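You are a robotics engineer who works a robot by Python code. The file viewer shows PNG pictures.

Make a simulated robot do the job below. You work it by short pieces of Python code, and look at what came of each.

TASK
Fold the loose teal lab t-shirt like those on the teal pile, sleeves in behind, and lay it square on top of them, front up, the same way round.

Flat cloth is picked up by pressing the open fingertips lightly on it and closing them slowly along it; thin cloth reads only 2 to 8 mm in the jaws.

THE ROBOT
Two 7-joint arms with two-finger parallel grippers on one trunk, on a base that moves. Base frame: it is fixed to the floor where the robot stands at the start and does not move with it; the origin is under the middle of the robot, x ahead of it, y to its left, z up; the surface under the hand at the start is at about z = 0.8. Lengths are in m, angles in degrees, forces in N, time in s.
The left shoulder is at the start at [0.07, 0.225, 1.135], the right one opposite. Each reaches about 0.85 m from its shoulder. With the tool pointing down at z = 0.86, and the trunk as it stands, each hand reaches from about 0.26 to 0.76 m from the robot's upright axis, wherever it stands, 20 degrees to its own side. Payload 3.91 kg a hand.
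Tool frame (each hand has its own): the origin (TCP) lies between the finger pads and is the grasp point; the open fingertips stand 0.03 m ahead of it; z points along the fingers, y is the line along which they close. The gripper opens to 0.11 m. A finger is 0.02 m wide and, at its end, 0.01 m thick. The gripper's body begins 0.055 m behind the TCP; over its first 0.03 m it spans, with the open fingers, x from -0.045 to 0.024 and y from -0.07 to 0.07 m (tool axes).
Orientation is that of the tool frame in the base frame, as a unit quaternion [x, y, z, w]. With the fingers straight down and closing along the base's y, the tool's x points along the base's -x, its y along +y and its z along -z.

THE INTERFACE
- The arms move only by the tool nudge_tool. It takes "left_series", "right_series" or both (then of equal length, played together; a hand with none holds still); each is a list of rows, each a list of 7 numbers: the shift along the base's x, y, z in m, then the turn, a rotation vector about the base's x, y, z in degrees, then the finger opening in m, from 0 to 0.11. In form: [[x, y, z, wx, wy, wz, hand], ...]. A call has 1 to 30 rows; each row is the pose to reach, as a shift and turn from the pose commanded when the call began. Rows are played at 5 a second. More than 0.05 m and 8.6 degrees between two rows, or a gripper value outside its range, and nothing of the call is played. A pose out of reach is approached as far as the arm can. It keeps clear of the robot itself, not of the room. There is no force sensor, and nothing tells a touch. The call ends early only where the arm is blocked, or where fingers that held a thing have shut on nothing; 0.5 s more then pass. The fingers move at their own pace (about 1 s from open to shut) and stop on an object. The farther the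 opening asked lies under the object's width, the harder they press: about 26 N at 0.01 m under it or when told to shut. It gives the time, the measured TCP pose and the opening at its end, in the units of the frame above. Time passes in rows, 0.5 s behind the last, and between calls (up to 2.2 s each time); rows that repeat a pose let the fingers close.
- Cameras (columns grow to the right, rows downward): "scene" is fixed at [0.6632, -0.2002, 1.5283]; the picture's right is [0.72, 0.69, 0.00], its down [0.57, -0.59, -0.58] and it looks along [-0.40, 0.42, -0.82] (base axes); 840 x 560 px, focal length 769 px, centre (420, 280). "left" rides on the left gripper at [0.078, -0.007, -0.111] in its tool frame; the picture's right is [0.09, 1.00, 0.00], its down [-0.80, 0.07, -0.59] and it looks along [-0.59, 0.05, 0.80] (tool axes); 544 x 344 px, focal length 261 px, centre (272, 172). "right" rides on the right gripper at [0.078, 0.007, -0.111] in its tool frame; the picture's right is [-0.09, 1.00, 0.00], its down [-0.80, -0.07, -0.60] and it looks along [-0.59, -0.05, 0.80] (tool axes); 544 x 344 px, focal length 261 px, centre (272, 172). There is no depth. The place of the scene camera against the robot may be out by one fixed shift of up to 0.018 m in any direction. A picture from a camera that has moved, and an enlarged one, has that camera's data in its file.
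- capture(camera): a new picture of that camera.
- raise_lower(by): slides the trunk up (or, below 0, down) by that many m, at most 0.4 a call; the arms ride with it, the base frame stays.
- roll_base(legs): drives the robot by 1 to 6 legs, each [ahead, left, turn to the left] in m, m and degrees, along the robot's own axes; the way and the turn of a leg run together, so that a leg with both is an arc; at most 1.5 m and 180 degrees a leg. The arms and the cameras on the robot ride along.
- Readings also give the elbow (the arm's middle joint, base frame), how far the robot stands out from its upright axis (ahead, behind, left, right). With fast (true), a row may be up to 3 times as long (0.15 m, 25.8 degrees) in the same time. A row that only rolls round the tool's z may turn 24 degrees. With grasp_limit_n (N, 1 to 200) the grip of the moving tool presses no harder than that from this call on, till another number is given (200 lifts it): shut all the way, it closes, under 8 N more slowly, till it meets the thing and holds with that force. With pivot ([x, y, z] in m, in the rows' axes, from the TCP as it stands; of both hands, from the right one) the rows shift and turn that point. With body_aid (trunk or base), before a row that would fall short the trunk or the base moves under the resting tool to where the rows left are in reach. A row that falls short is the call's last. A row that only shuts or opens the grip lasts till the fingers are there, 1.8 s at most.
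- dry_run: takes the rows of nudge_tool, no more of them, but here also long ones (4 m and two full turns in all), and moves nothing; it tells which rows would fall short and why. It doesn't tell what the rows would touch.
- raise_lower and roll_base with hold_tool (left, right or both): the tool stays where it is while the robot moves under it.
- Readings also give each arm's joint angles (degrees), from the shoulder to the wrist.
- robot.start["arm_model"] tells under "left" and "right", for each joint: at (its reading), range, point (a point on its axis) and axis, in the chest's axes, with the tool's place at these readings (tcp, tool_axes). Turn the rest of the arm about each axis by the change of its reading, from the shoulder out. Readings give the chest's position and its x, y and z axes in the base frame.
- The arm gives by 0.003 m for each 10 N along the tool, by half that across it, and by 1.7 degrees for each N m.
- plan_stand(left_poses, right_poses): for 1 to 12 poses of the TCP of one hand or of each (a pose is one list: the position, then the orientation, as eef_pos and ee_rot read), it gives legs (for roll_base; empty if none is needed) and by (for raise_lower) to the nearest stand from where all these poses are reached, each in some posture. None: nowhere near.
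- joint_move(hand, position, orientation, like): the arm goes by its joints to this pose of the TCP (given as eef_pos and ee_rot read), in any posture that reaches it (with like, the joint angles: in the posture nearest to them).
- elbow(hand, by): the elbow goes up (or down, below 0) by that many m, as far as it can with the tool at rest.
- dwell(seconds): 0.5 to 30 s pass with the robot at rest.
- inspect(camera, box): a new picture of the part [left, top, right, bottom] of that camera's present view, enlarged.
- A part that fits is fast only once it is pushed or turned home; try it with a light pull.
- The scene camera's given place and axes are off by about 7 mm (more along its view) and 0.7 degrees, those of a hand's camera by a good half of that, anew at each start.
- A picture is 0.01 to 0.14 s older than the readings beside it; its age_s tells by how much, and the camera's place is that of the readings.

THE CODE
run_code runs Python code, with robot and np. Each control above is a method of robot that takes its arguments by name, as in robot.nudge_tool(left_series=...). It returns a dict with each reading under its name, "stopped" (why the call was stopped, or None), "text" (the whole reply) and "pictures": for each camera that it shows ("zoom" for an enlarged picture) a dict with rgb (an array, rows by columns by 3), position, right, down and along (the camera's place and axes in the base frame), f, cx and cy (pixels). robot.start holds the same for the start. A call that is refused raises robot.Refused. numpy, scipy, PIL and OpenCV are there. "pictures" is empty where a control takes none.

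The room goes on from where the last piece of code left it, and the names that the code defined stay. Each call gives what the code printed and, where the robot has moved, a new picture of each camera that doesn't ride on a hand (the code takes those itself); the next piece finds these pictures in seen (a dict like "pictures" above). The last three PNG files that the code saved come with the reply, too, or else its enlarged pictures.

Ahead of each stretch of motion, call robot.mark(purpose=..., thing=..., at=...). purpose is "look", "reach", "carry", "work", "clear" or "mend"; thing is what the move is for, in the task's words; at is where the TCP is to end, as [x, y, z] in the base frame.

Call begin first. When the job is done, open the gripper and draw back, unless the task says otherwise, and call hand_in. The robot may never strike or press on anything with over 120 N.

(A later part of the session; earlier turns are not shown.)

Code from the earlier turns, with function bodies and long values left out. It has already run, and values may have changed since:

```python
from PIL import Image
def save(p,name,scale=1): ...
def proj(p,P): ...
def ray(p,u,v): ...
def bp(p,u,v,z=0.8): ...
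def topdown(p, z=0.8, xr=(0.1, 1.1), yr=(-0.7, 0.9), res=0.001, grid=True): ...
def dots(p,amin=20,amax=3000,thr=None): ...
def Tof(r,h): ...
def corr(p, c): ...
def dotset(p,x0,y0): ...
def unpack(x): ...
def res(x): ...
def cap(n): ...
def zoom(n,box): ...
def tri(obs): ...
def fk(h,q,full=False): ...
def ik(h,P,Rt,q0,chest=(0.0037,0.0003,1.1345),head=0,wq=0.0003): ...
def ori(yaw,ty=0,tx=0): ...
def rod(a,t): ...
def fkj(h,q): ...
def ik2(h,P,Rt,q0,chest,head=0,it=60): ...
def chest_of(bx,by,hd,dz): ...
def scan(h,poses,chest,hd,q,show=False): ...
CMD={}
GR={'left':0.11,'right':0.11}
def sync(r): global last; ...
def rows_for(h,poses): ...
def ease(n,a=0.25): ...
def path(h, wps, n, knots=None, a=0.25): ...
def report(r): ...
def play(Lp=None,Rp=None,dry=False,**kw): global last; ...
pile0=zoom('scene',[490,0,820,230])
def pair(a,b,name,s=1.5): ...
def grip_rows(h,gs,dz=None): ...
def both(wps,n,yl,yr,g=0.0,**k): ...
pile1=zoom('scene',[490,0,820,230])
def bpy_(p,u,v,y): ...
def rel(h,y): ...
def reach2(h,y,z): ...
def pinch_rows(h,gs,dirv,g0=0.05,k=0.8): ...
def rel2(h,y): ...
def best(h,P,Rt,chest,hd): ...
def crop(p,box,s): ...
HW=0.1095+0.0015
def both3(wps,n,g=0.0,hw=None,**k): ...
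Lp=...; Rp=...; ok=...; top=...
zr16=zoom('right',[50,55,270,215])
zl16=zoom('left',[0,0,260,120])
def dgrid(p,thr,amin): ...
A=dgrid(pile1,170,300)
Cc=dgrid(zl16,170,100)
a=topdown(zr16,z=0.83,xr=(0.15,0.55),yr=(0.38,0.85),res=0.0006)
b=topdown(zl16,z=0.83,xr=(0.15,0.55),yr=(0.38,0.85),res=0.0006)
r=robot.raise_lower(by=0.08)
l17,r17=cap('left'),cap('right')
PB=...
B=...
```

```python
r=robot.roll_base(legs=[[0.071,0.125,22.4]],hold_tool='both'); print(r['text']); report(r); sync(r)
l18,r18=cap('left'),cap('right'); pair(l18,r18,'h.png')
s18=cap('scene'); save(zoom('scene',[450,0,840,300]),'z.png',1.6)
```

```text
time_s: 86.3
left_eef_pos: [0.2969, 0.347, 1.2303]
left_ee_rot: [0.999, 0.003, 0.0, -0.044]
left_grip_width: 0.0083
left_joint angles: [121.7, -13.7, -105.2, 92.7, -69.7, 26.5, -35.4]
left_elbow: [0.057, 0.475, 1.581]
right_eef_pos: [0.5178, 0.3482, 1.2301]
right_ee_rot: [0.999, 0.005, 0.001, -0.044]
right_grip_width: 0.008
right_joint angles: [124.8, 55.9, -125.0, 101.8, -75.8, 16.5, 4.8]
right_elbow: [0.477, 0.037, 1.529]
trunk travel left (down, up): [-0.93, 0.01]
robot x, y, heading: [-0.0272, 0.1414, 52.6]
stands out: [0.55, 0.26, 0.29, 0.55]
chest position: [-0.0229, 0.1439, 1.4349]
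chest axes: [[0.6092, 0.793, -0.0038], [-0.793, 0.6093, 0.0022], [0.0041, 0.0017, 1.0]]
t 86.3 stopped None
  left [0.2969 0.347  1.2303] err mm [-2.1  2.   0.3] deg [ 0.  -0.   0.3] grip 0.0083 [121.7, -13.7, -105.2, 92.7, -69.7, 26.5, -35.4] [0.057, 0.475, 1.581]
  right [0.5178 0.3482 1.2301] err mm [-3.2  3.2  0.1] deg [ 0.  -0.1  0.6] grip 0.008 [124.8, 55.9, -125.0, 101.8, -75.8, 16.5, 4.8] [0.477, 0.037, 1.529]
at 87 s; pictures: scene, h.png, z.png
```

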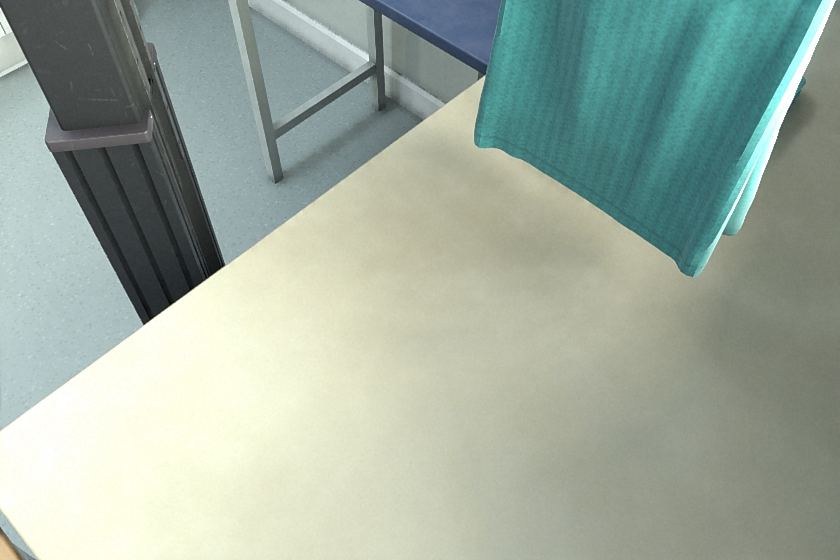

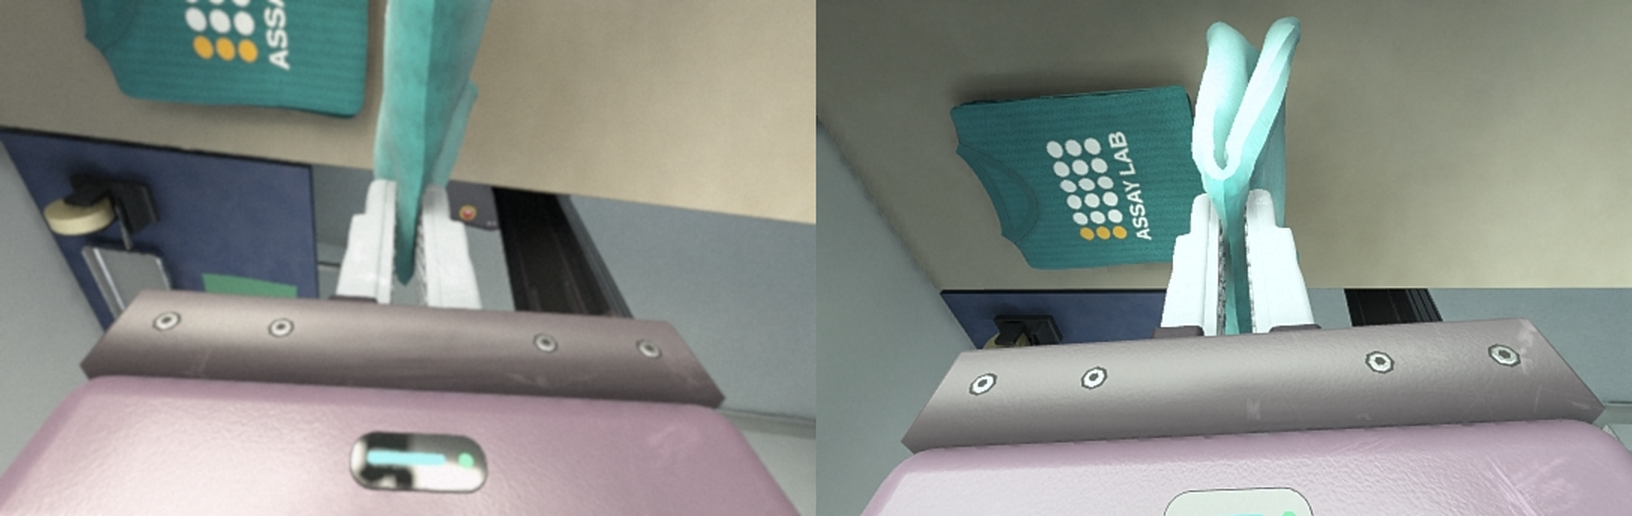

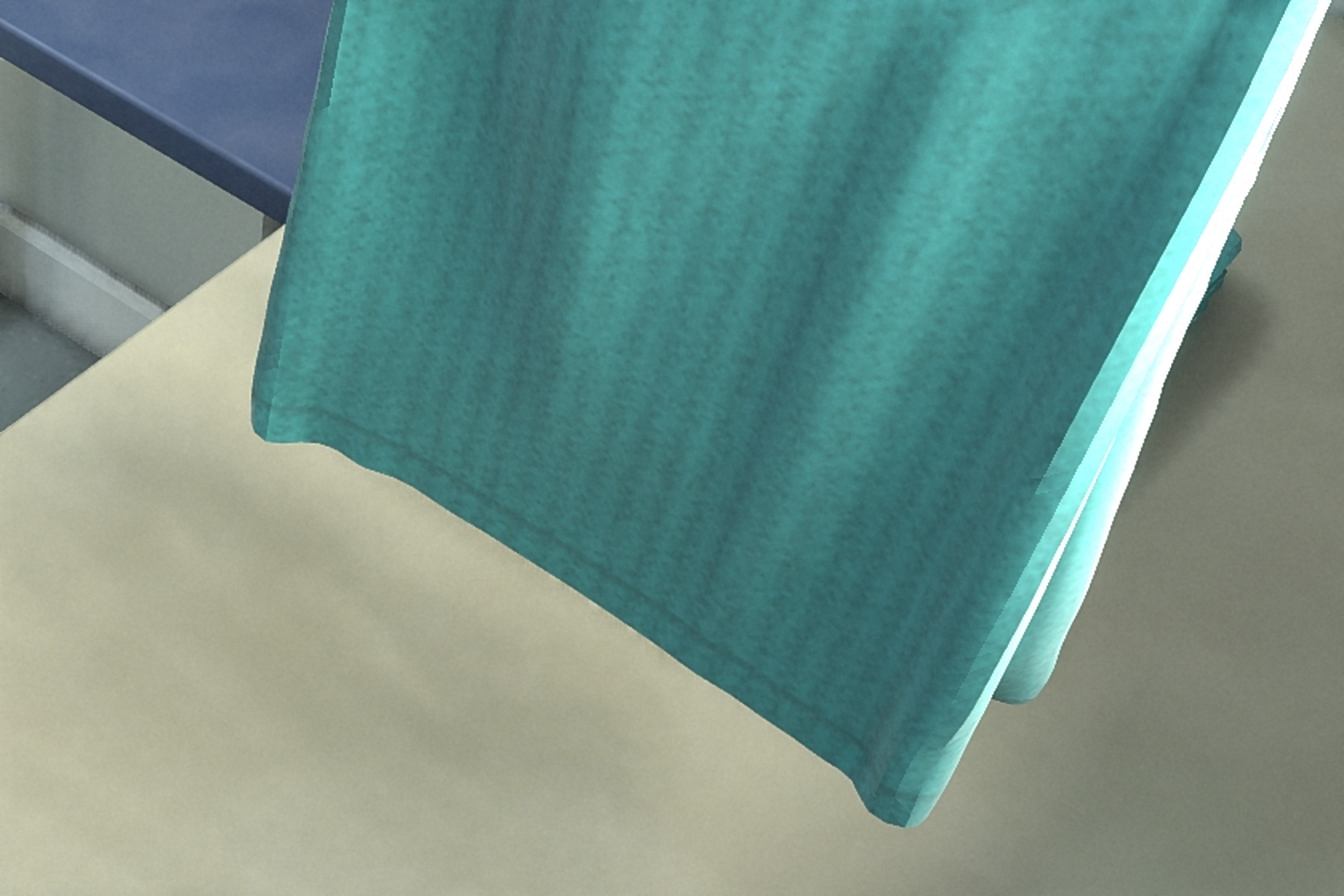

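```python
zs18=zoom('scene',[450,0,840,300])
print('hem far',tri([(zs18,908/1.6,826/1.6),(r18,(1290-816)/1.5,17/1.5)]))
print('shoulder far',tri([(zs18,1020/1.6,703/1.6),(r18,(1215-816)/1.5,22/1.5)]))
print('hem near',tri([(zs18,268/1.6,441/1.6),(l18,474/1.5,85/1.5)]))
zr18=zoom('right',[70,40,270,200]); zl18=zoom('left',[30,0,260,120])
for nm,p,thr,am in (('r16',zr16,140,60),('r18',zr18,140,60),('l16',zl16,170,100),('l18',zl18,170,100)):
    g_=dgrid(p,thr,am); print(nm,[(k,np.round(bp(p,*g_[k],0.835)[:2],4).tolist()) for k in ((0,0),(0,2),(5,0)) if k in g_])
pair(zoom('left',[200,0,380,114]),zoom('right',[210,0,390,140]),'h.png')
```

```text
hem far (array([0.55219183, 0.31566593, 0.89264544]), [array([-0.8, -0.5]), array([-0.1, -0.3])])
shoulder far (array([0.55291481, 0.38796375, 0.89393739]), [array([0. , 0.1]), array([-0. ,  0.1])])
hem near (array([0.28072985, 0.30054169, 0.89867906]), [array([2.5, 1.1]), array([0.3, 1.1])])
r16 [((0, 0), [0.2732, 0.5727]), ((0, 2), [0.2719, 0.6269]), ((5, 0), [0.4137, 0.5765])]
r18 [((0, 0), [0.2731, 0.5728]), ((0, 2), [0.2718, 0.627]), ((5, 0), [0.4136, 0.5765])]
l16 [((0, 0), [0.2773, 0.5701]), ((0, 2), [0.2755, 0.6243])]
l18 [((0, 0), [0.277, 0.57]), ((0, 2), [0.2752, 0.6244])]
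at 87 s; pictures: h.png
```

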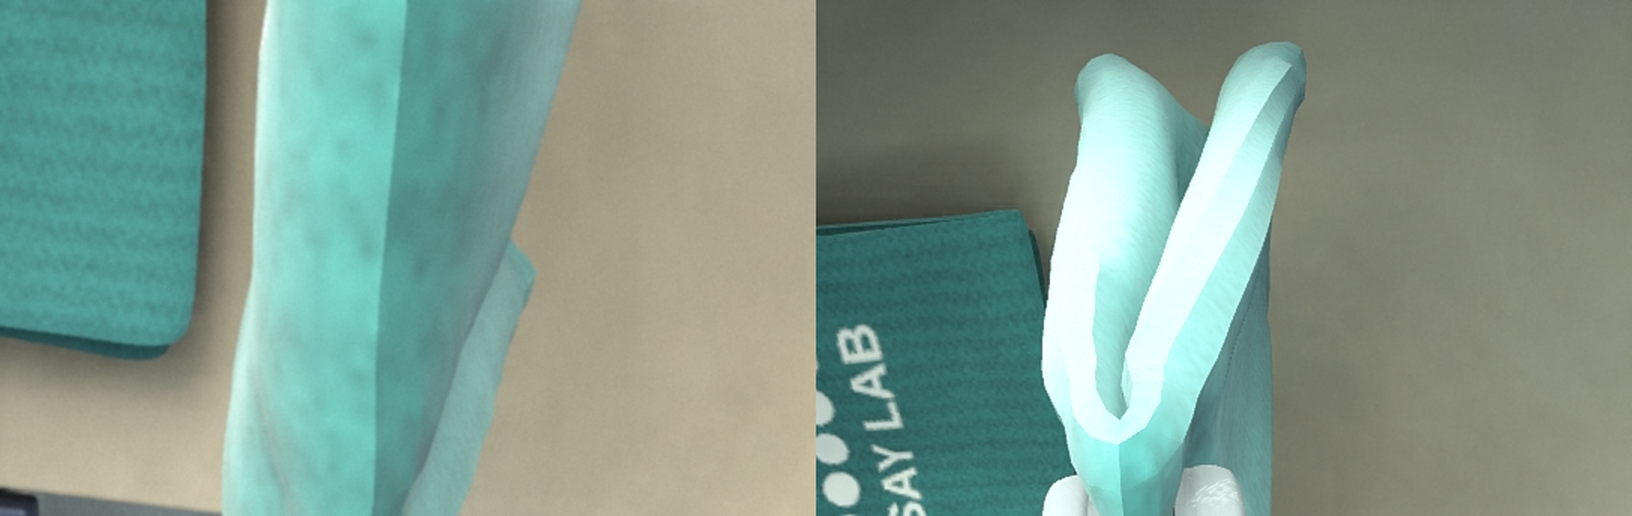

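```python
def both4(wps,n,g=0.0,hw=None,**k):
    hw=hw or HW; out=[]
    for h,sg in (('left',-1),('right',1)):
        w=[]
        for x,y,z,t,yw in wps:
            Rz=rod([0,0,1],np.radians(yw)); w.append((np.array([x,y,z])+Rz@[sg*hw,0,0],Rz@ori(-180,0,t),g))
        out.append(path(h,w,n,**k))
    return out
Lp,Rp=both4([(0.385,0.46,1.23,13,0.7),(0.353,0.61,1.225,28,1.2),(0.337,0.76,1.205,45,1.7)],28,a=0.35)
d=play(Lp,Rp,dry=True)
if 'every row' in d['text']:
    robot.mark(purpose='carry',thing='folded teal t-shirt, to the teal pile',at=[0.226,0.757,1.205])
    r=play(Lp,Rp)
    l19,r19=cap('left'),cap('right'); pair(l19,r19,'h.png')
    zs19=zoom('scene',[490,0,840,233]); save(zs19,'z.png',1.6)
```

```text
every row is in reach
t 93.7 stopped None
  left [0.2244 0.7585 1.2052] err mm [-1.6  1.8  0.2] deg [ 0.   0.2 -0.1] grip 0.008 [114.5, 8.1, -133.4, 82.7, -70.2, -13.4, -68.7] [-0.018, 0.572, 1.546]
  right [0.4467 0.7657 1.2052] err mm [-1.3  2.4  0.2] deg [-0.3 -0.1  0. ] grip 0.0076 [92.6, 4.9, -111.2, 38.9, -31.6, 15.0, 10.0] [0.381, 0.294, 1.441]
at 94 s; pictures: scene, h.png, z.png
```

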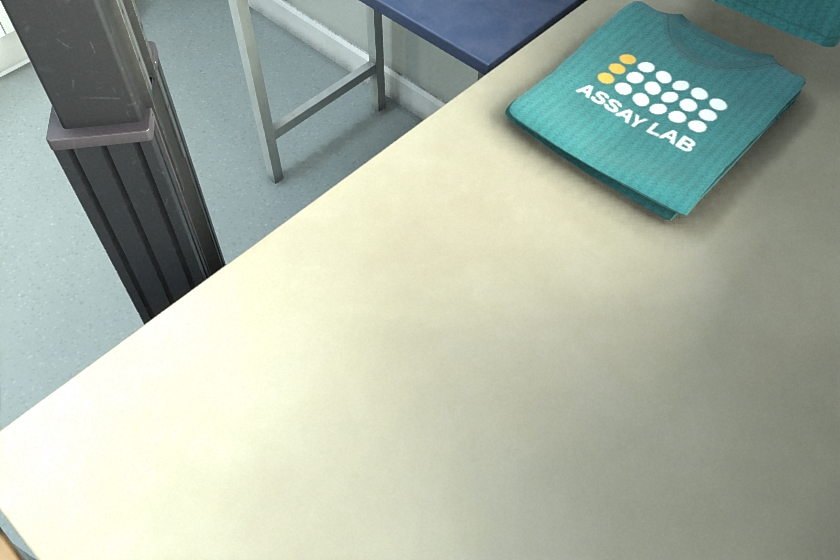

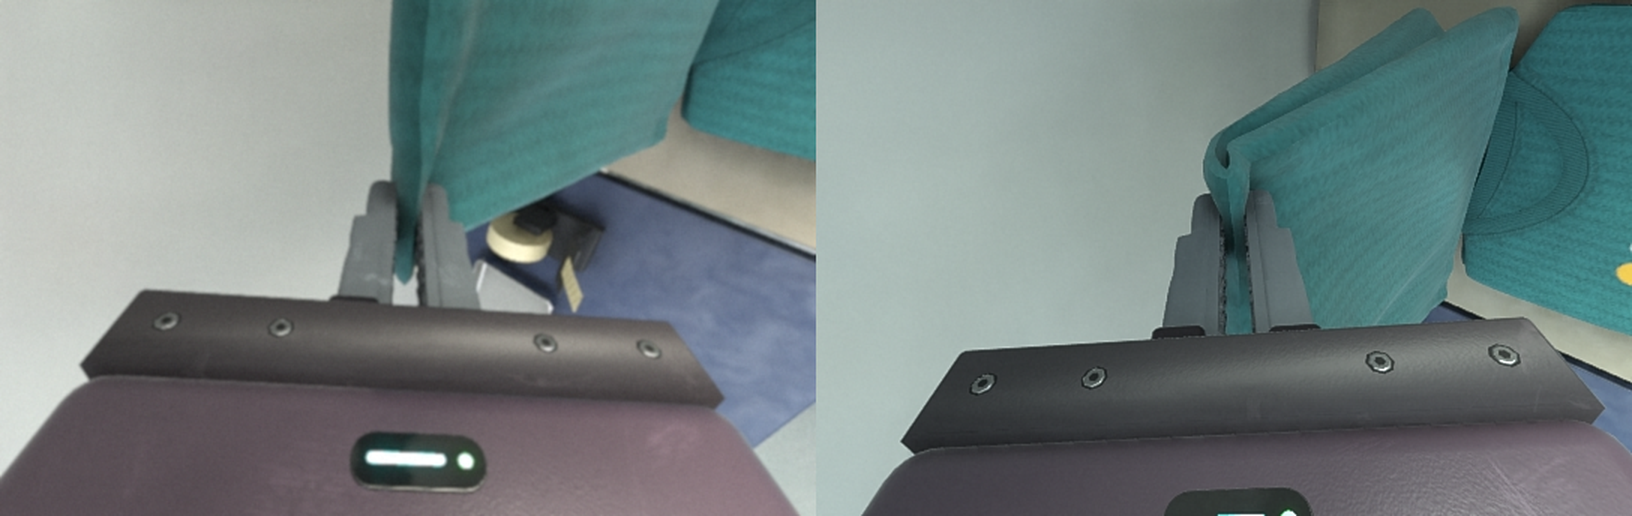

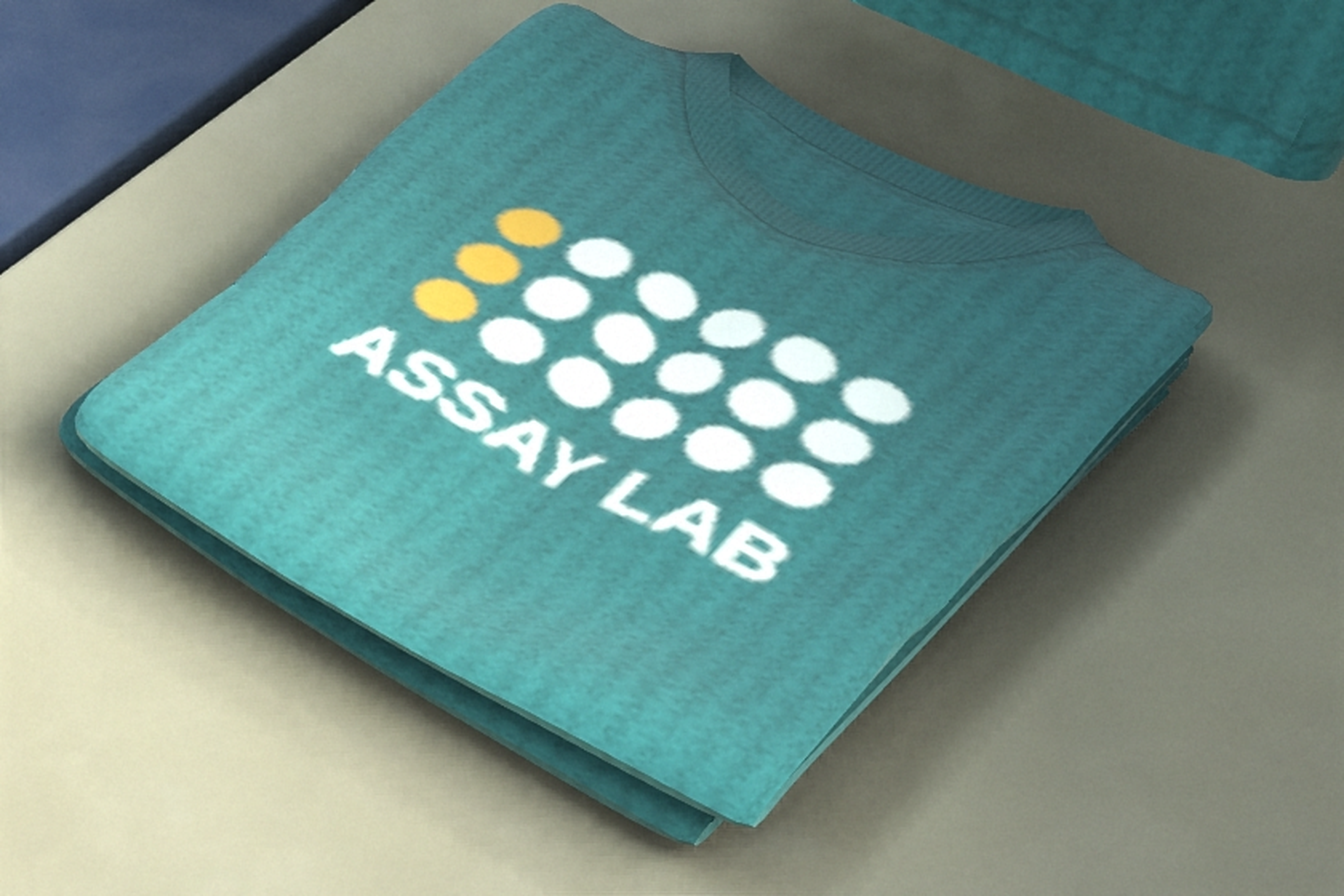

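```python
hemfar=tri([(zs19,1318/1.6,180/1.6),(r19,(1506-816)/1.5,9/1.5)]); print('hem far',hemfar)
print('hem near',tri([(l19,664/1.5,140/1.5),(r19,(1446-816)/1.5,300/1.5)]))
z=hemfar[0][2]
print('hem near at z',np.round(bp(l19,664/1.5,140/1.5,z),3),np.round(bp(r19,(1446-816)/1.5,300/1.5,z),3))
print('hem mid',np.round(bp(zs19,855/1.6,2/1.6,z),3),np.round(bp(zs19,1100/1.6,112/1.6,z),3))
print('shoulder far',np.round(bp(r19,(1421-816)/1.5,9/1.5,z+0.008),3))
pair(zoom('left',[340,0,544,129]),zoom('right',[340,0,544,129]),'h.png')
```

```text
hem far (array([0.47927261, 0.79018128, 0.86950717]), [array([-2.6, -1.1]), array([ 0.3, -1.4])])
hem near (array([0.20171509, 0.7524793 , 0.89007113]), [array([-0.6, -0.2]), array([0.5, 0.1])])
hem near at z [0.196 0.755 0.87 ] [0.184 0.756 0.87 ]
hem mid [0.31 0.77 0.87] [0.407 0.773 0.87 ]
shoulder far [0.478 0.853 0.878]
at 94 s; pictures: h.png
```

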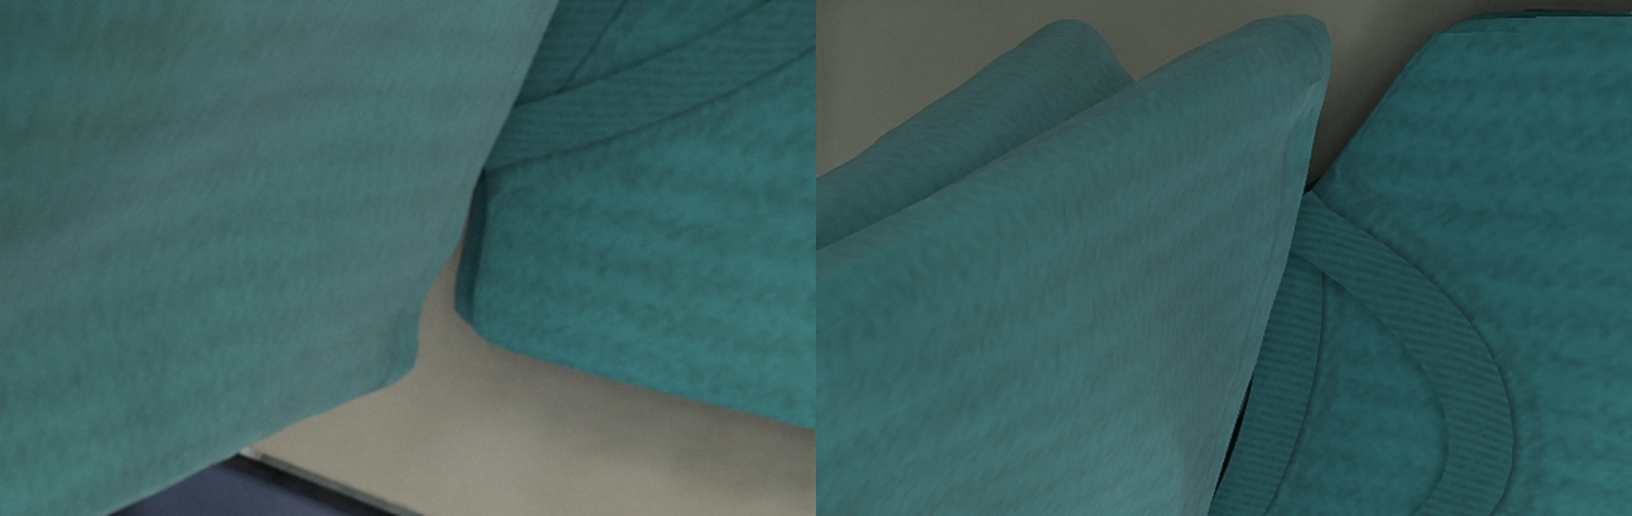

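```python
W1=[(0.338,0.767,1.169,45,1.7),(0.339,0.72,1.143,45,1.7),(0.341,0.665,1.10,45,1.7)]
Lp,Rp=both4(W1,18,a=0.22)
W2=[(0.344,0.55,0.985,43,1.7),(0.347,0.46,0.898,41,1.7),(0.348,0.428,0.876,40,1.7)]
La,Ra=both4(W1+W2,30,a=0.1); d0=play(La,Ra,dry=True)
d=play(Lp,Rp,dry=True)
if 'every row' in d['text'] and 'every row' in d0['text']:
    robot.mark(purpose='carry',thing='folded teal t-shirt, onto the teal pile',at=[0.237,0.425,0.876])
    r=play(Lp,Rp)
    l20,r20=cap('left'),cap('right'); pair(l20,r20,'h.png')
    zs20=zoom('scene',[490,0,840,233]); save(zs20,'z.png',1.6)
```

```text
left hand would fall short: row 25 (row 25: the arm would meet the robot's body; short by 0.005 m and 0.0 degrees; another posture of the arm reaches the last pose; with body_aid the robot looks for a place from which the rows are in reach)
every row is in reach
at 94 s; pictures: scene
```

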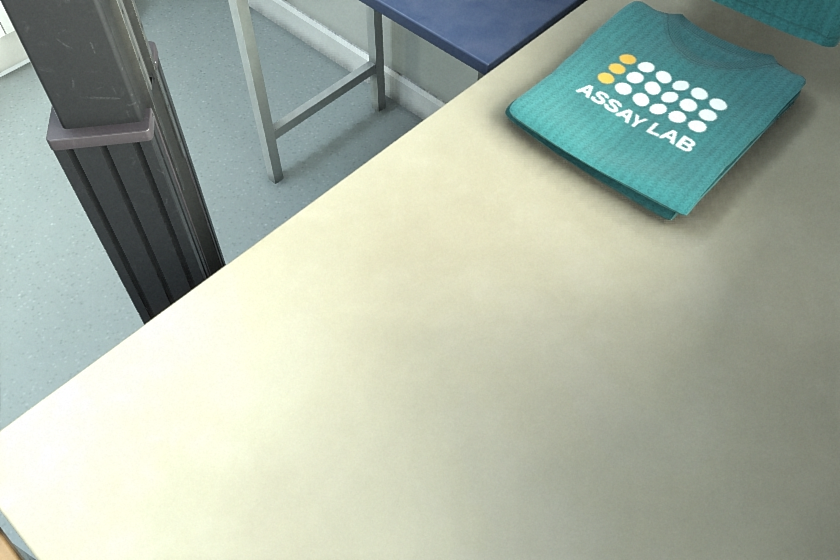

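```python
def tipwp(x,yt,zt,t,yw=1.7): return (x,yt-0.03*np.sin(np.radians(t)),zt+0.03*np.cos(np.radians(t)),t,yw)
for ts in ((42,36,32,32),(40,32,28,28),(38,28,22,22)):
    W1=[(0.338,0.767,1.169,45,1.7),(0.339,0.72,1.143,44,1.7),tipwp(0.341,0.686,1.079,ts[0])]
    W2=[tipwp(0.344,0.571,0.964,ts[1]),tipwp(0.347,0.48,0.876,ts[2]),tipwp(0.348,0.447,0.853,ts[3])]
    La,Ra=both4(W1+W2,30,a=0.1); print(ts); d0=play(La,Ra,dry=True)
```

```text
(42, 36, 32, 32)
every row is in reach
(40, 32, 28, 28)
every row is in reach
(38, 28, 22, 22)
every row is in reach
at 94 s; pictures: scene
```

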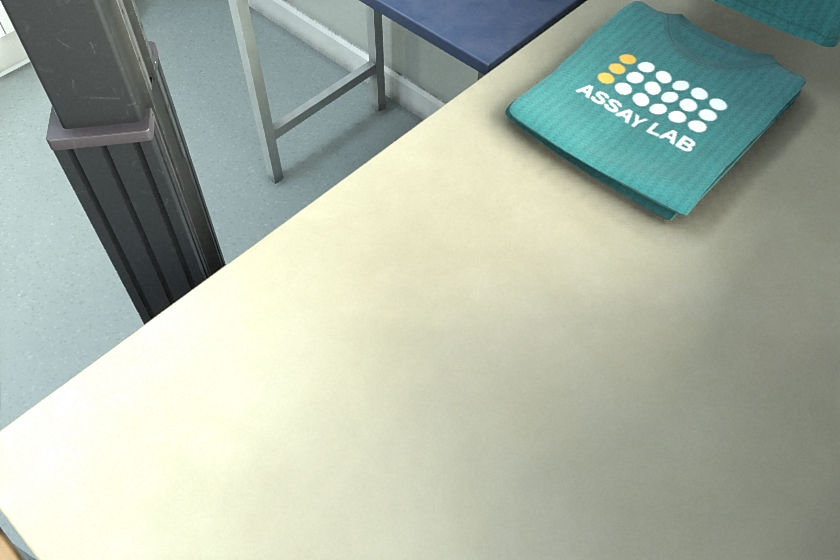

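```python
W1=[(0.338,0.767,1.169,45,1.7),(0.339,0.72,1.143,44,1.7),tipwp(0.341,0.686,1.079,42)]
Lp,Rp=both4(W1,18,a=0.22)
robot.mark(purpose='carry',thing='folded teal t-shirt, onto the teal pile',at=[0.237,0.428,0.878])
r=play(Lp,Rp)
l20,r20=cap('left'),cap('right'); pair(l20,r20,'h.png')
zs20=zoom('scene',[490,0,840,233]); save(zs20,'z.png',1.6)
```

```text
t 98.7 stopped None
  left [0.2285 0.6641 1.1014] err mm [-1.5  1.5  0.1] deg [ 0.2  0.2 -0.2] grip 0.008 [100.6, 1.7, -129.7, 84.8, -74.8, -21.8, -55.1] [0.022, 0.566, 1.479]
  right [0.4505 0.672  1.1009] err mm [-1.5  2.8 -0.4] deg [ 0.2 -0.3 -0.1] grip 0.0076 [86.9, 22.2, -114.1, 64.2, -23.7, 2.2, 9.0] [0.442, 0.226, 1.413]
at 99 s; pictures: scene, h.png, z.png
```

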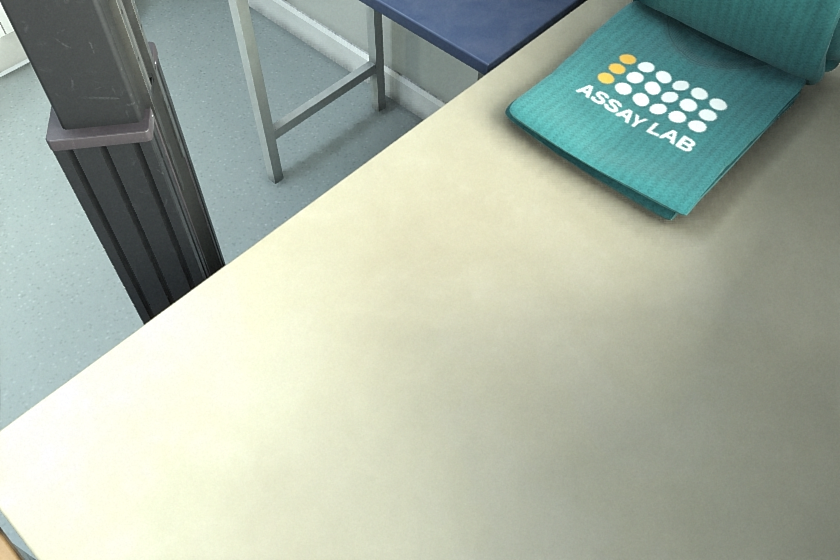

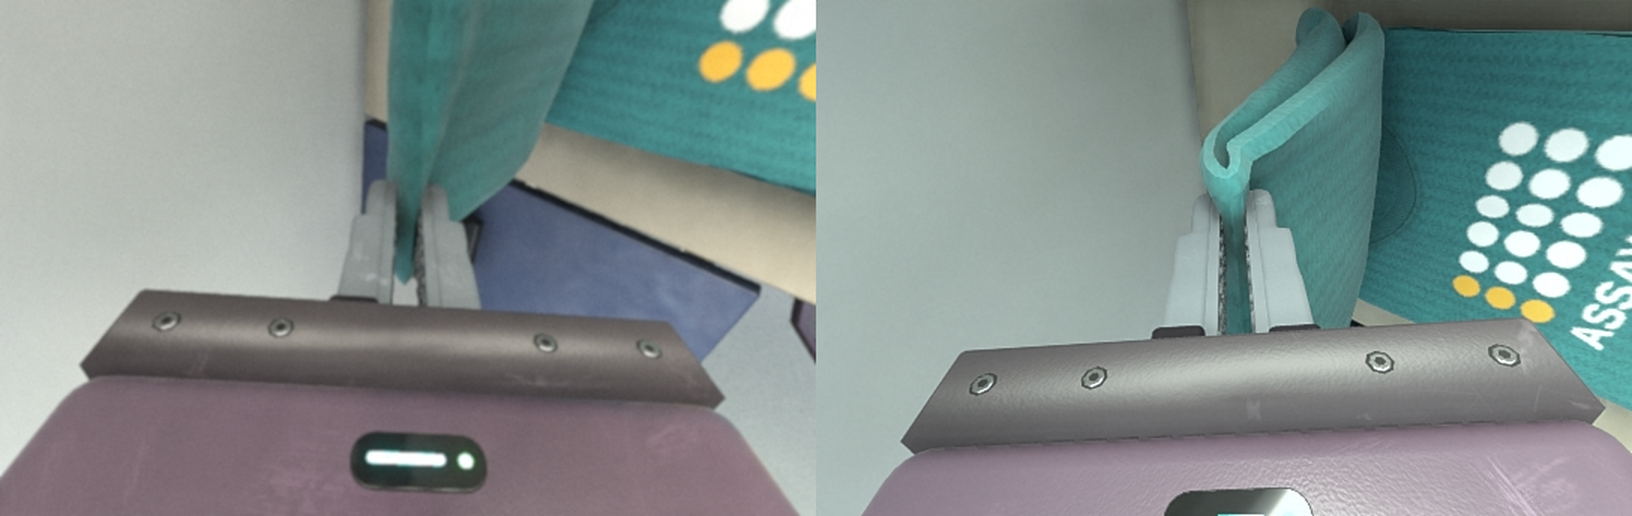

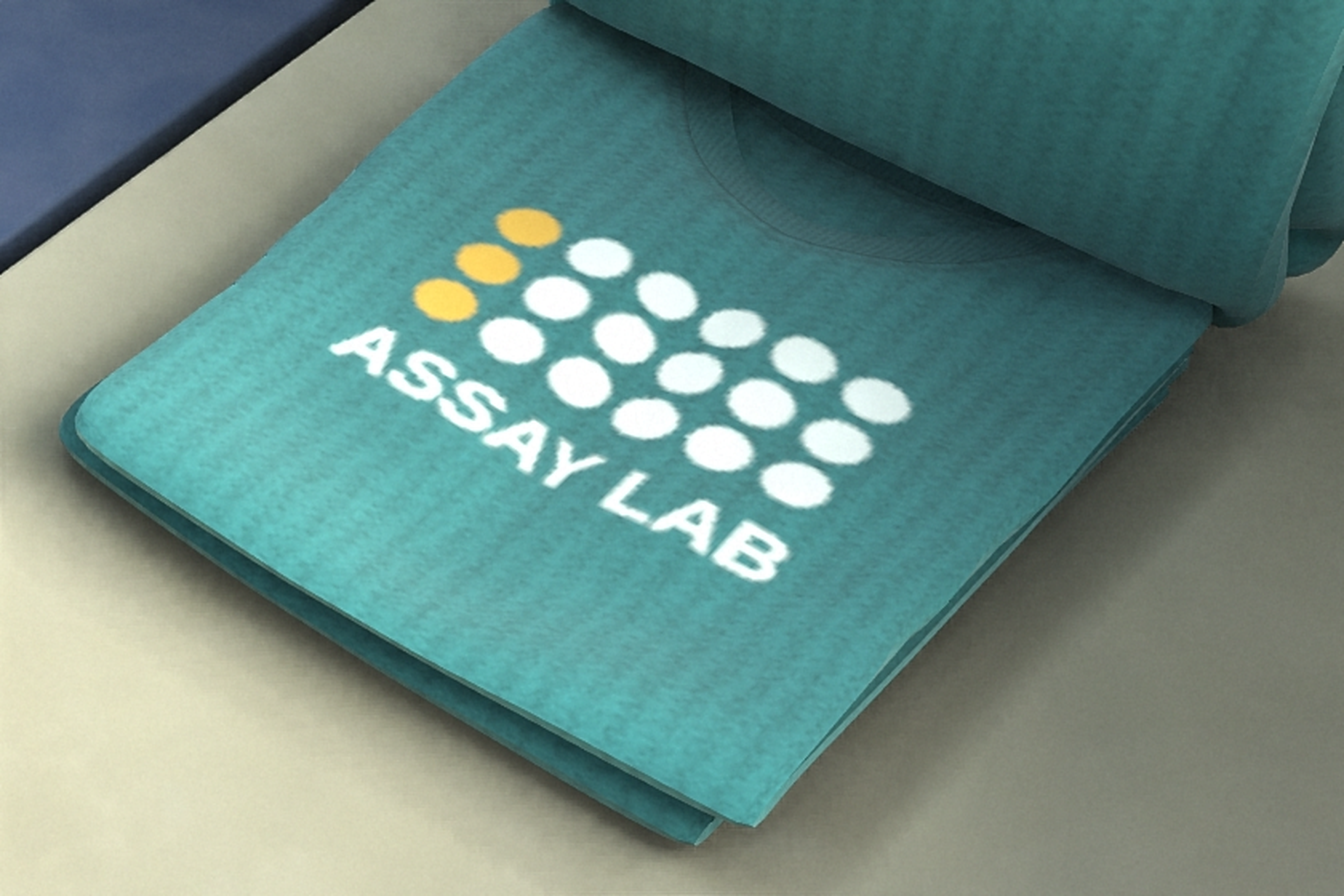

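```python
a=zoom('scene',[750,10,840,110]); b=zoom('right',[290,0,410,76])
save(a,'a.png',1.3); save(b,'b.png',2)
print(a['rgb'].shape)
```

```text
(560, 840, 3)
at 99 s; pictures: a.png, b.png
```

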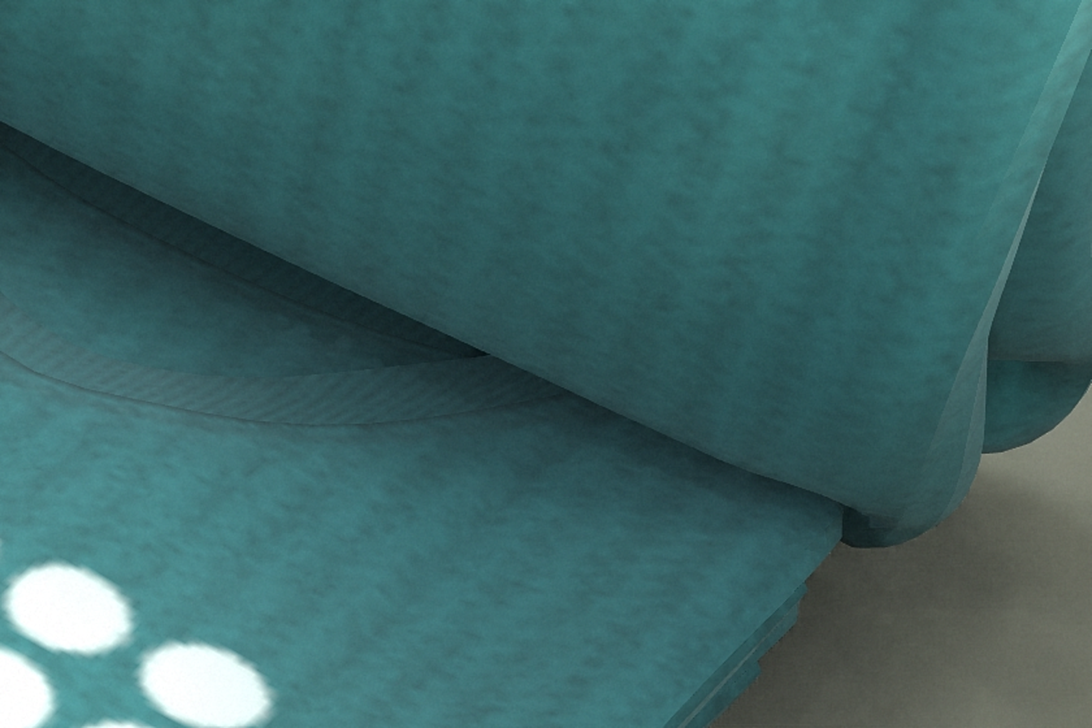

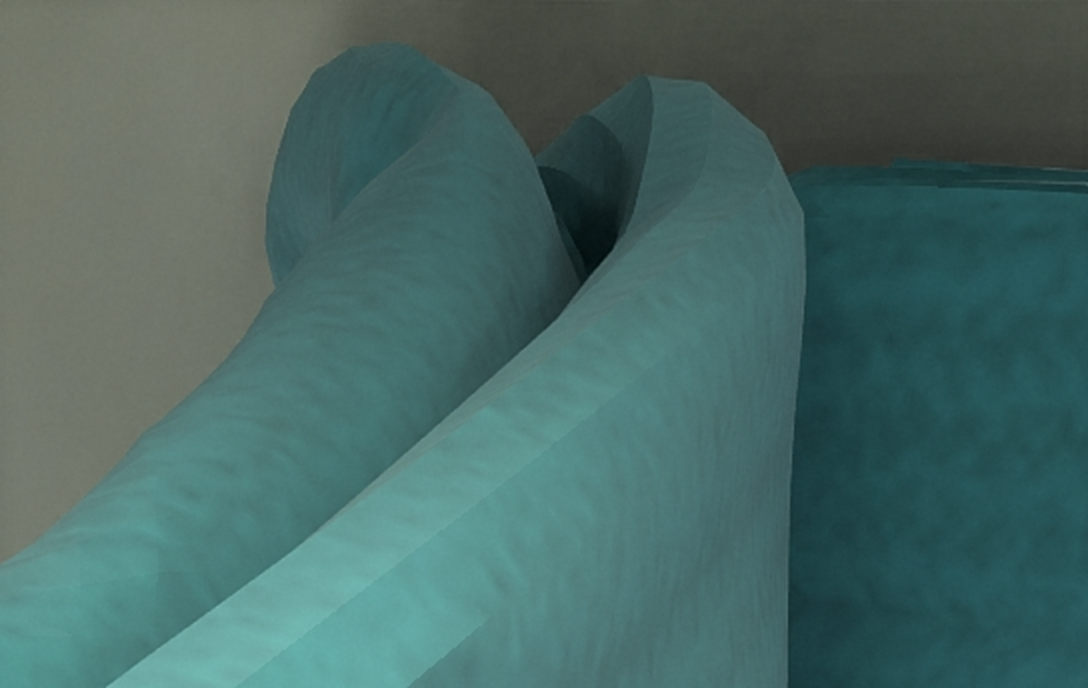

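```python
W2=[tipwp(0.341,0.645,1.052,40),tipwp(0.343,0.556,0.964,35),tipwp(0.346,0.476,0.88,32),tipwp(0.347,0.446,0.855,32)]
Lp,Rp=both4(W2,28,a=0.18); d=play(Lp,Rp,dry=True)
if 'every row' in d['text']:
    r=play(Lp,Rp)
    l21,r21=cap('left'),cap('right'); pair(l21,r21,'h.png')
    zs21=zoom('scene',[470,0,840,247]); save(zs21,'z.png',1.6)
```

```text
every row is in reach
t 105.5 stopped None
  left [0.2344 0.4284 0.8811] err mm [-1.6  1.6  0.7] deg [-0.1 -0.1  0. ] grip 0.008 [54.0, -14.8, -115.8, 55.6, -75.0, -49.2, -57.9] [0.048, 0.456, 1.261]
  right [0.4568 0.4361 0.8807] err mm [-1.2  2.7  0.3] deg [-0.1  0.1  0. ] grip 0.0076 [67.1, 41.0, -124.5, 76.2, -6.1, -4.8, -4.6] [0.469, 0.117, 1.332]
at 106 s; pictures: scene, h.png, z.png
```

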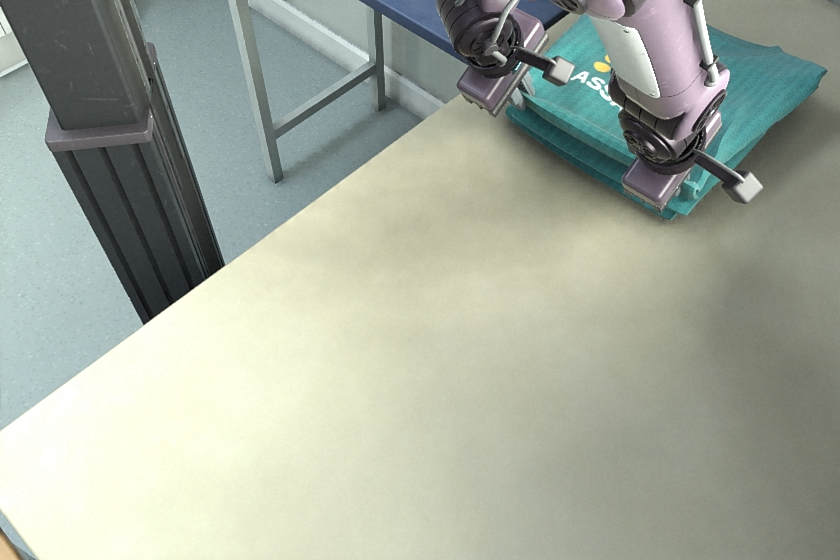

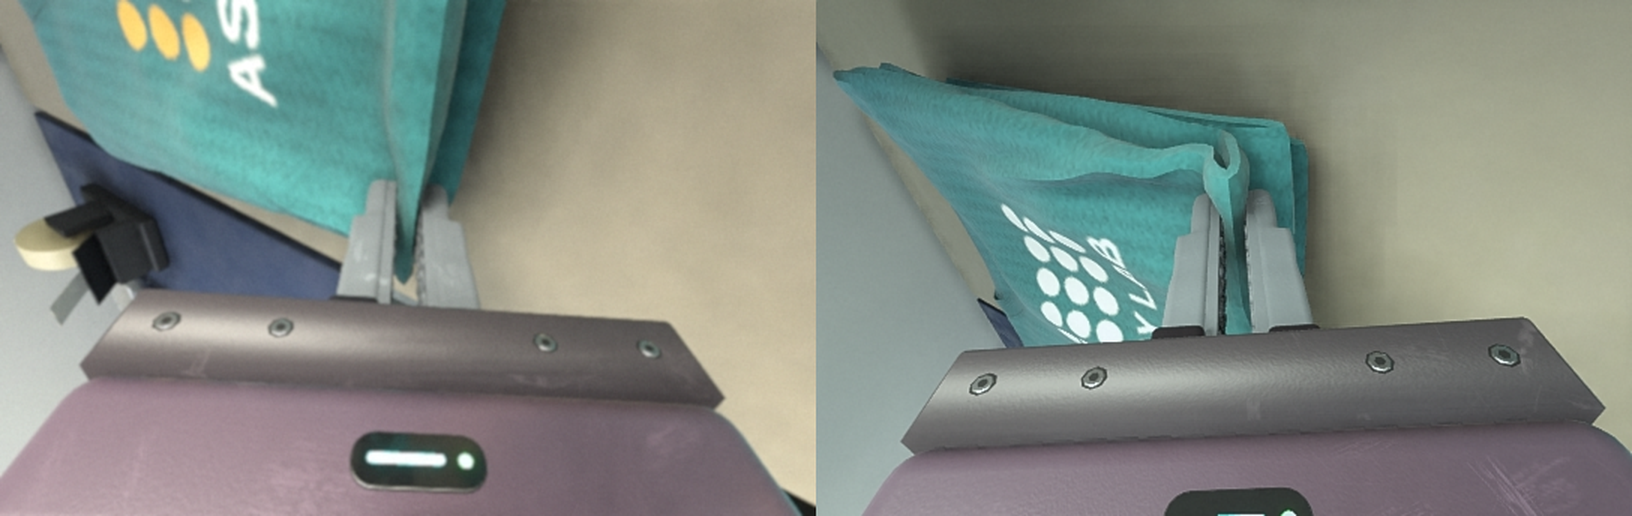

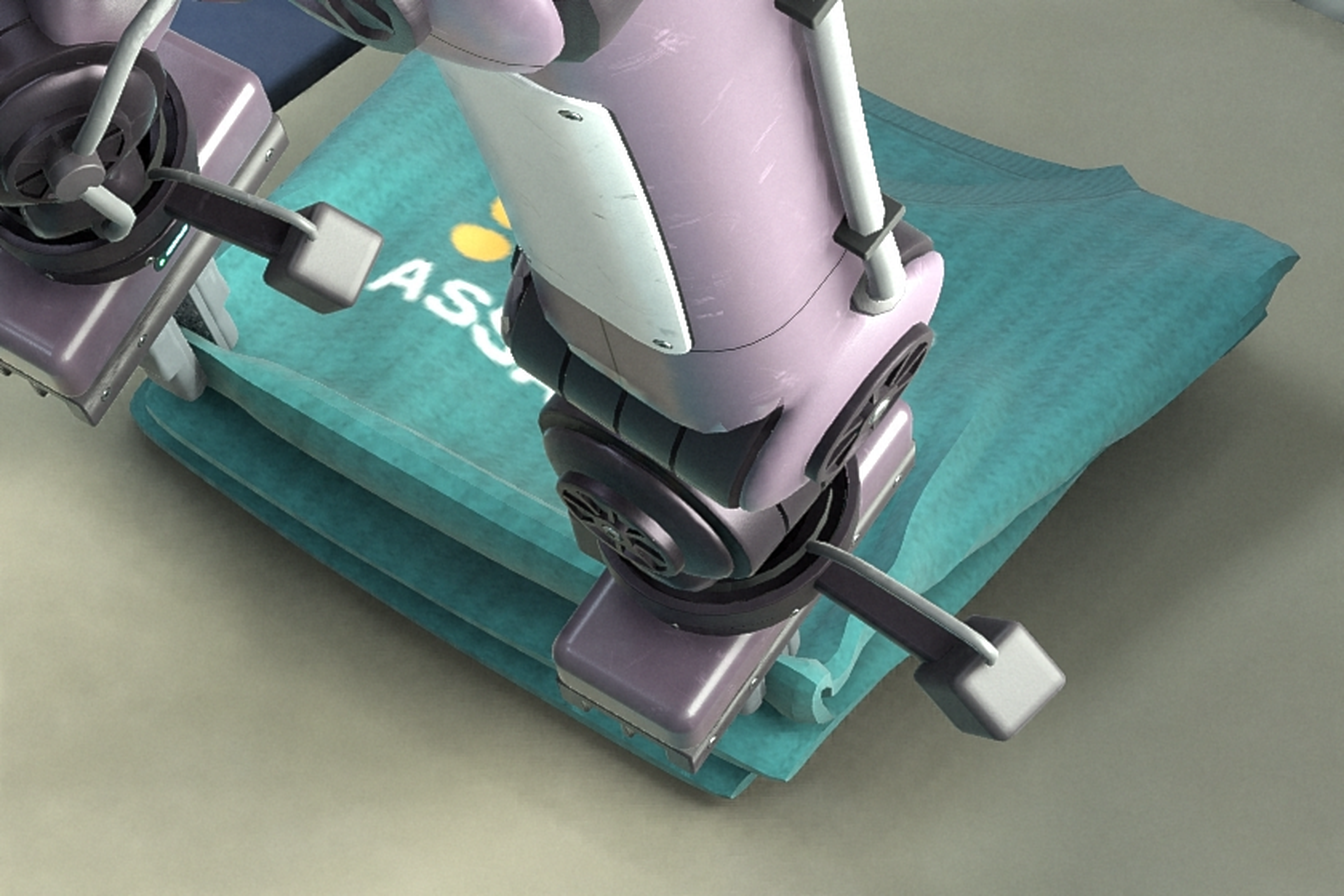

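```python
print('shoulder far',tri([(zs21,1298/1.6,257/1.6),(r21,(835-816)/1.5,76/1.5)]))
print('hem far',tri([(zs21,1266/1.6,314/1.6),(r21,(884-816)/1.5,63/1.5)]))
print('fold far',tri([(zs21,812/1.6,690/1.6),(r21,(1224-816)/1.5,166/1.5)]))
print('pile corner',tri([(zs21,788/1.6,781/1.6),(r21,(1284-816)/1.5,122/1.5)]))
print('yellow dot',tri([(zs21,480/1.6,242/1.6),(l21,197/1.5,54/1.5)]))
print('collar tip',np.round(bp(zs21,1122/1.6,166/1.6,0.845),3),' pile tip',np.round(bp(pile0,1058/1.5,199/1.5,0.825),3),'pile sh',tri([(pile0,1178/1.5,285/1.5),(zr16,150/2.5,193/2.5)]))
topdown(zs21,z=0.85,xr=(0.15,0.55),yr=(0.38,0.85),res=0.0005).save('t.png')
save(zoom('right',[0,20,350,240]),'b.png',2.5)
```

```text
shoulder far (array([0.49594433, 0.73443815, 0.87284644]), [array([-4.1, -2.1]), array([-1.4, -2.8])])
hem far (array([0.49513825, 0.74325489, 0.84037721]), [array([-2.1, -1.1]), array([-0.5, -1.3])])
fold far (array([0.47876523, 0.4518805 , 0.85839506]), [array([-0.3, -2.4]), array([ 1.6, -1.6])])
pile corner (array([0.48471425, 0.44482806, 0.82424748]), [array([-1.4, -2.2]), array([ 0.9, -2.2])])
yellow dot (array([0.26634318, 0.56997176, 0.84970976]), [array([-0.7, -3.5]), array([ 2.1, -1.8])])
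collar tip [0.418 0.778 0.845]  pile tip [0.413 0.783 0.825] pile sh (array([0.47224154, 0.7595137 , 0.83130661]), [array([-0.8, -0.6]), array([-0.1, -0.7])])
at 108 s; pictures: t.png, b.png
```

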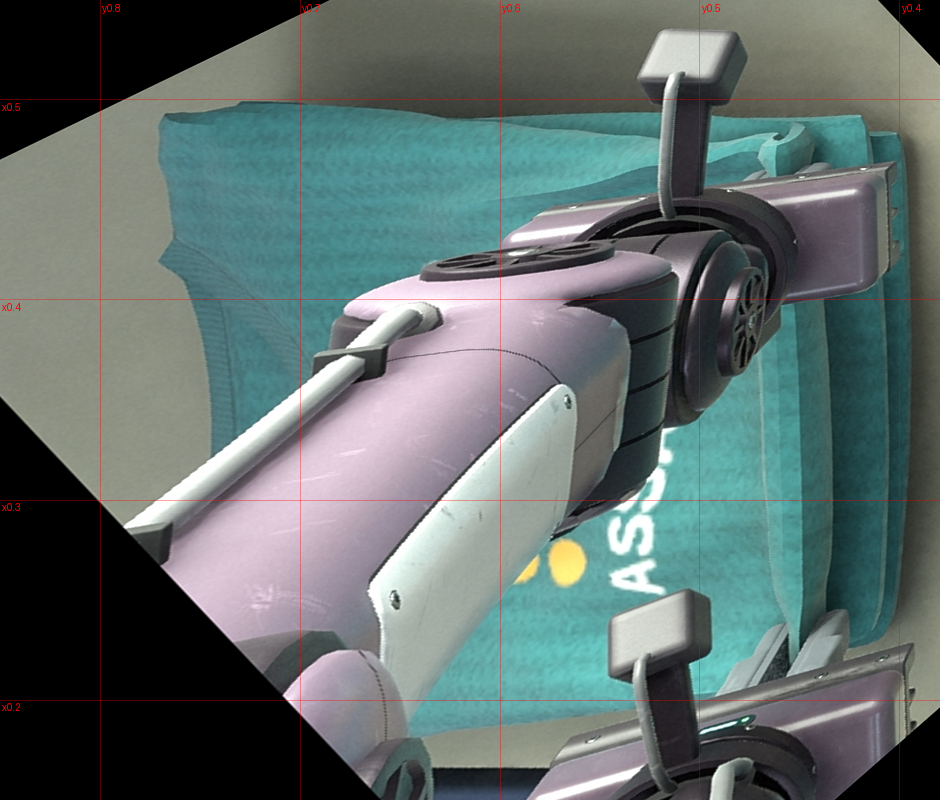

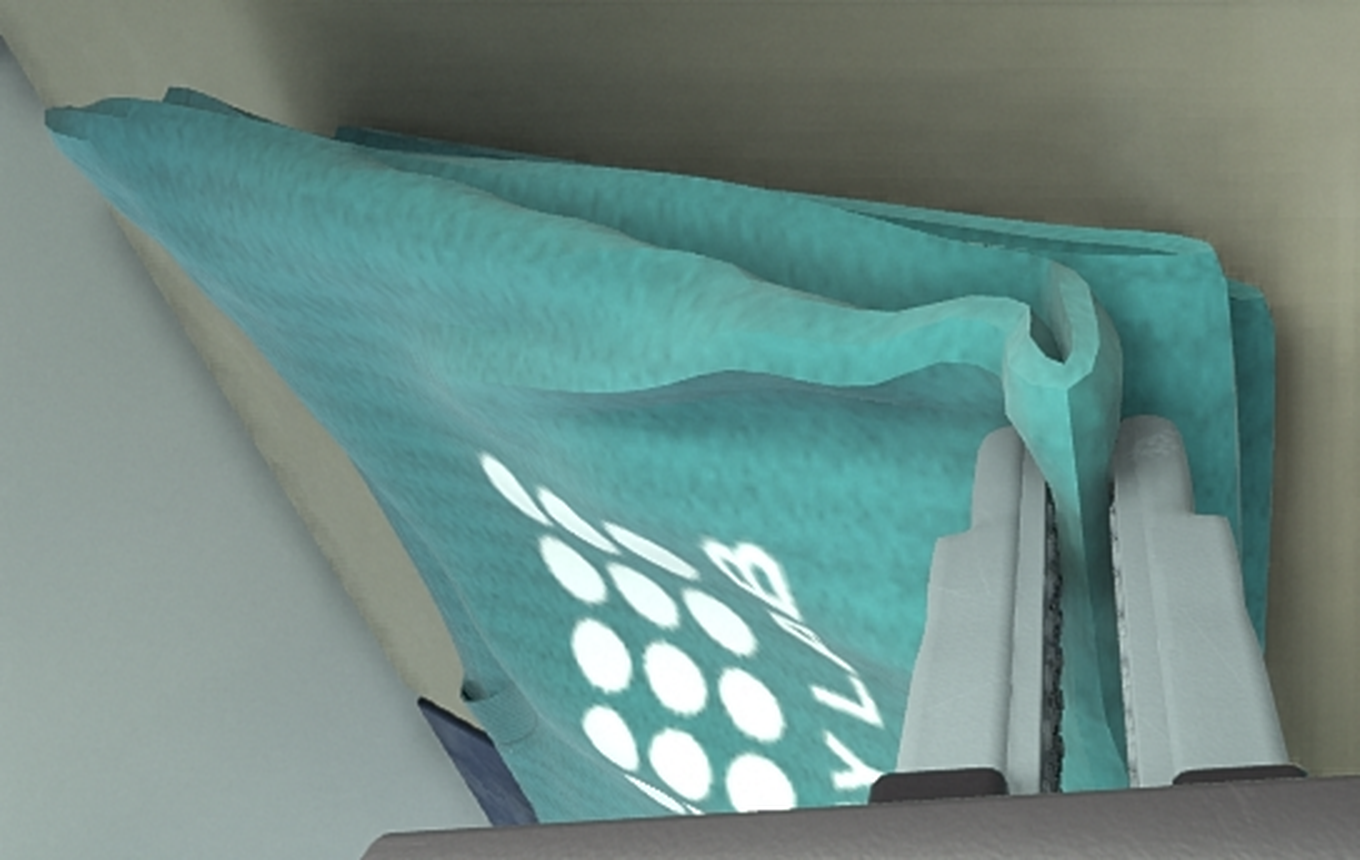

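```python
def rel3(h,end,Rend):
    pp=grip_rows(h,[0.018,0.032]); g0=GR[h]; GR[h]=0.032
    P,Rm=CMD[h]
    pp+=path(h,[(P-0.05*Rm[:,2],Rm,0.036),(end,Rend,0.08)],14,knots=[0,0.3,1],a=0.35); GR[h]=g0
    return pp
Lp=rel3('left',[0.27,0.42,1.08],ori(-180,0,20)); Rp=rel3('right',[0.55,0.36,1.08],ori(-180,0,25))
d=play(Lp,Rp,dry=True)
if 'every row' in d['text']:
    robot.mark(purpose='clear',thing='folded teal t-shirt on the pile',at=[0.27,0.42,1.08])
    r=play(Lp,Rp)
    l22,r22=cap('left'),cap('right'); pair(l22,r22,'h.png')
    zs22=zoom('scene',[470,0,840,247]); save(zs22,'z.png',1.6)
```

```text
every row is in reach
t 117.1 stopped None
  left [0.2688 0.4216 1.0794] err mm [-1.2  1.6 -0.6] deg [ 0.   0.  -0.1] grip 0.0783 [16.1, -5.8, -48.0, 97.0, -31.5, -113.2, -155.5] [-0.071, 0.382, 1.154]
  right [0.5485 0.363  1.0797] err mm [-1.5  3.  -0.3] deg [ 0.2 -0.   0.1] grip 0.0785 [92.9, 69.1, -115.5, 98.4, -42.3, 1.6, -9.3] [0.485, -0.009, 1.433]
at 117 s; pictures: scene, h.png, z.png
```

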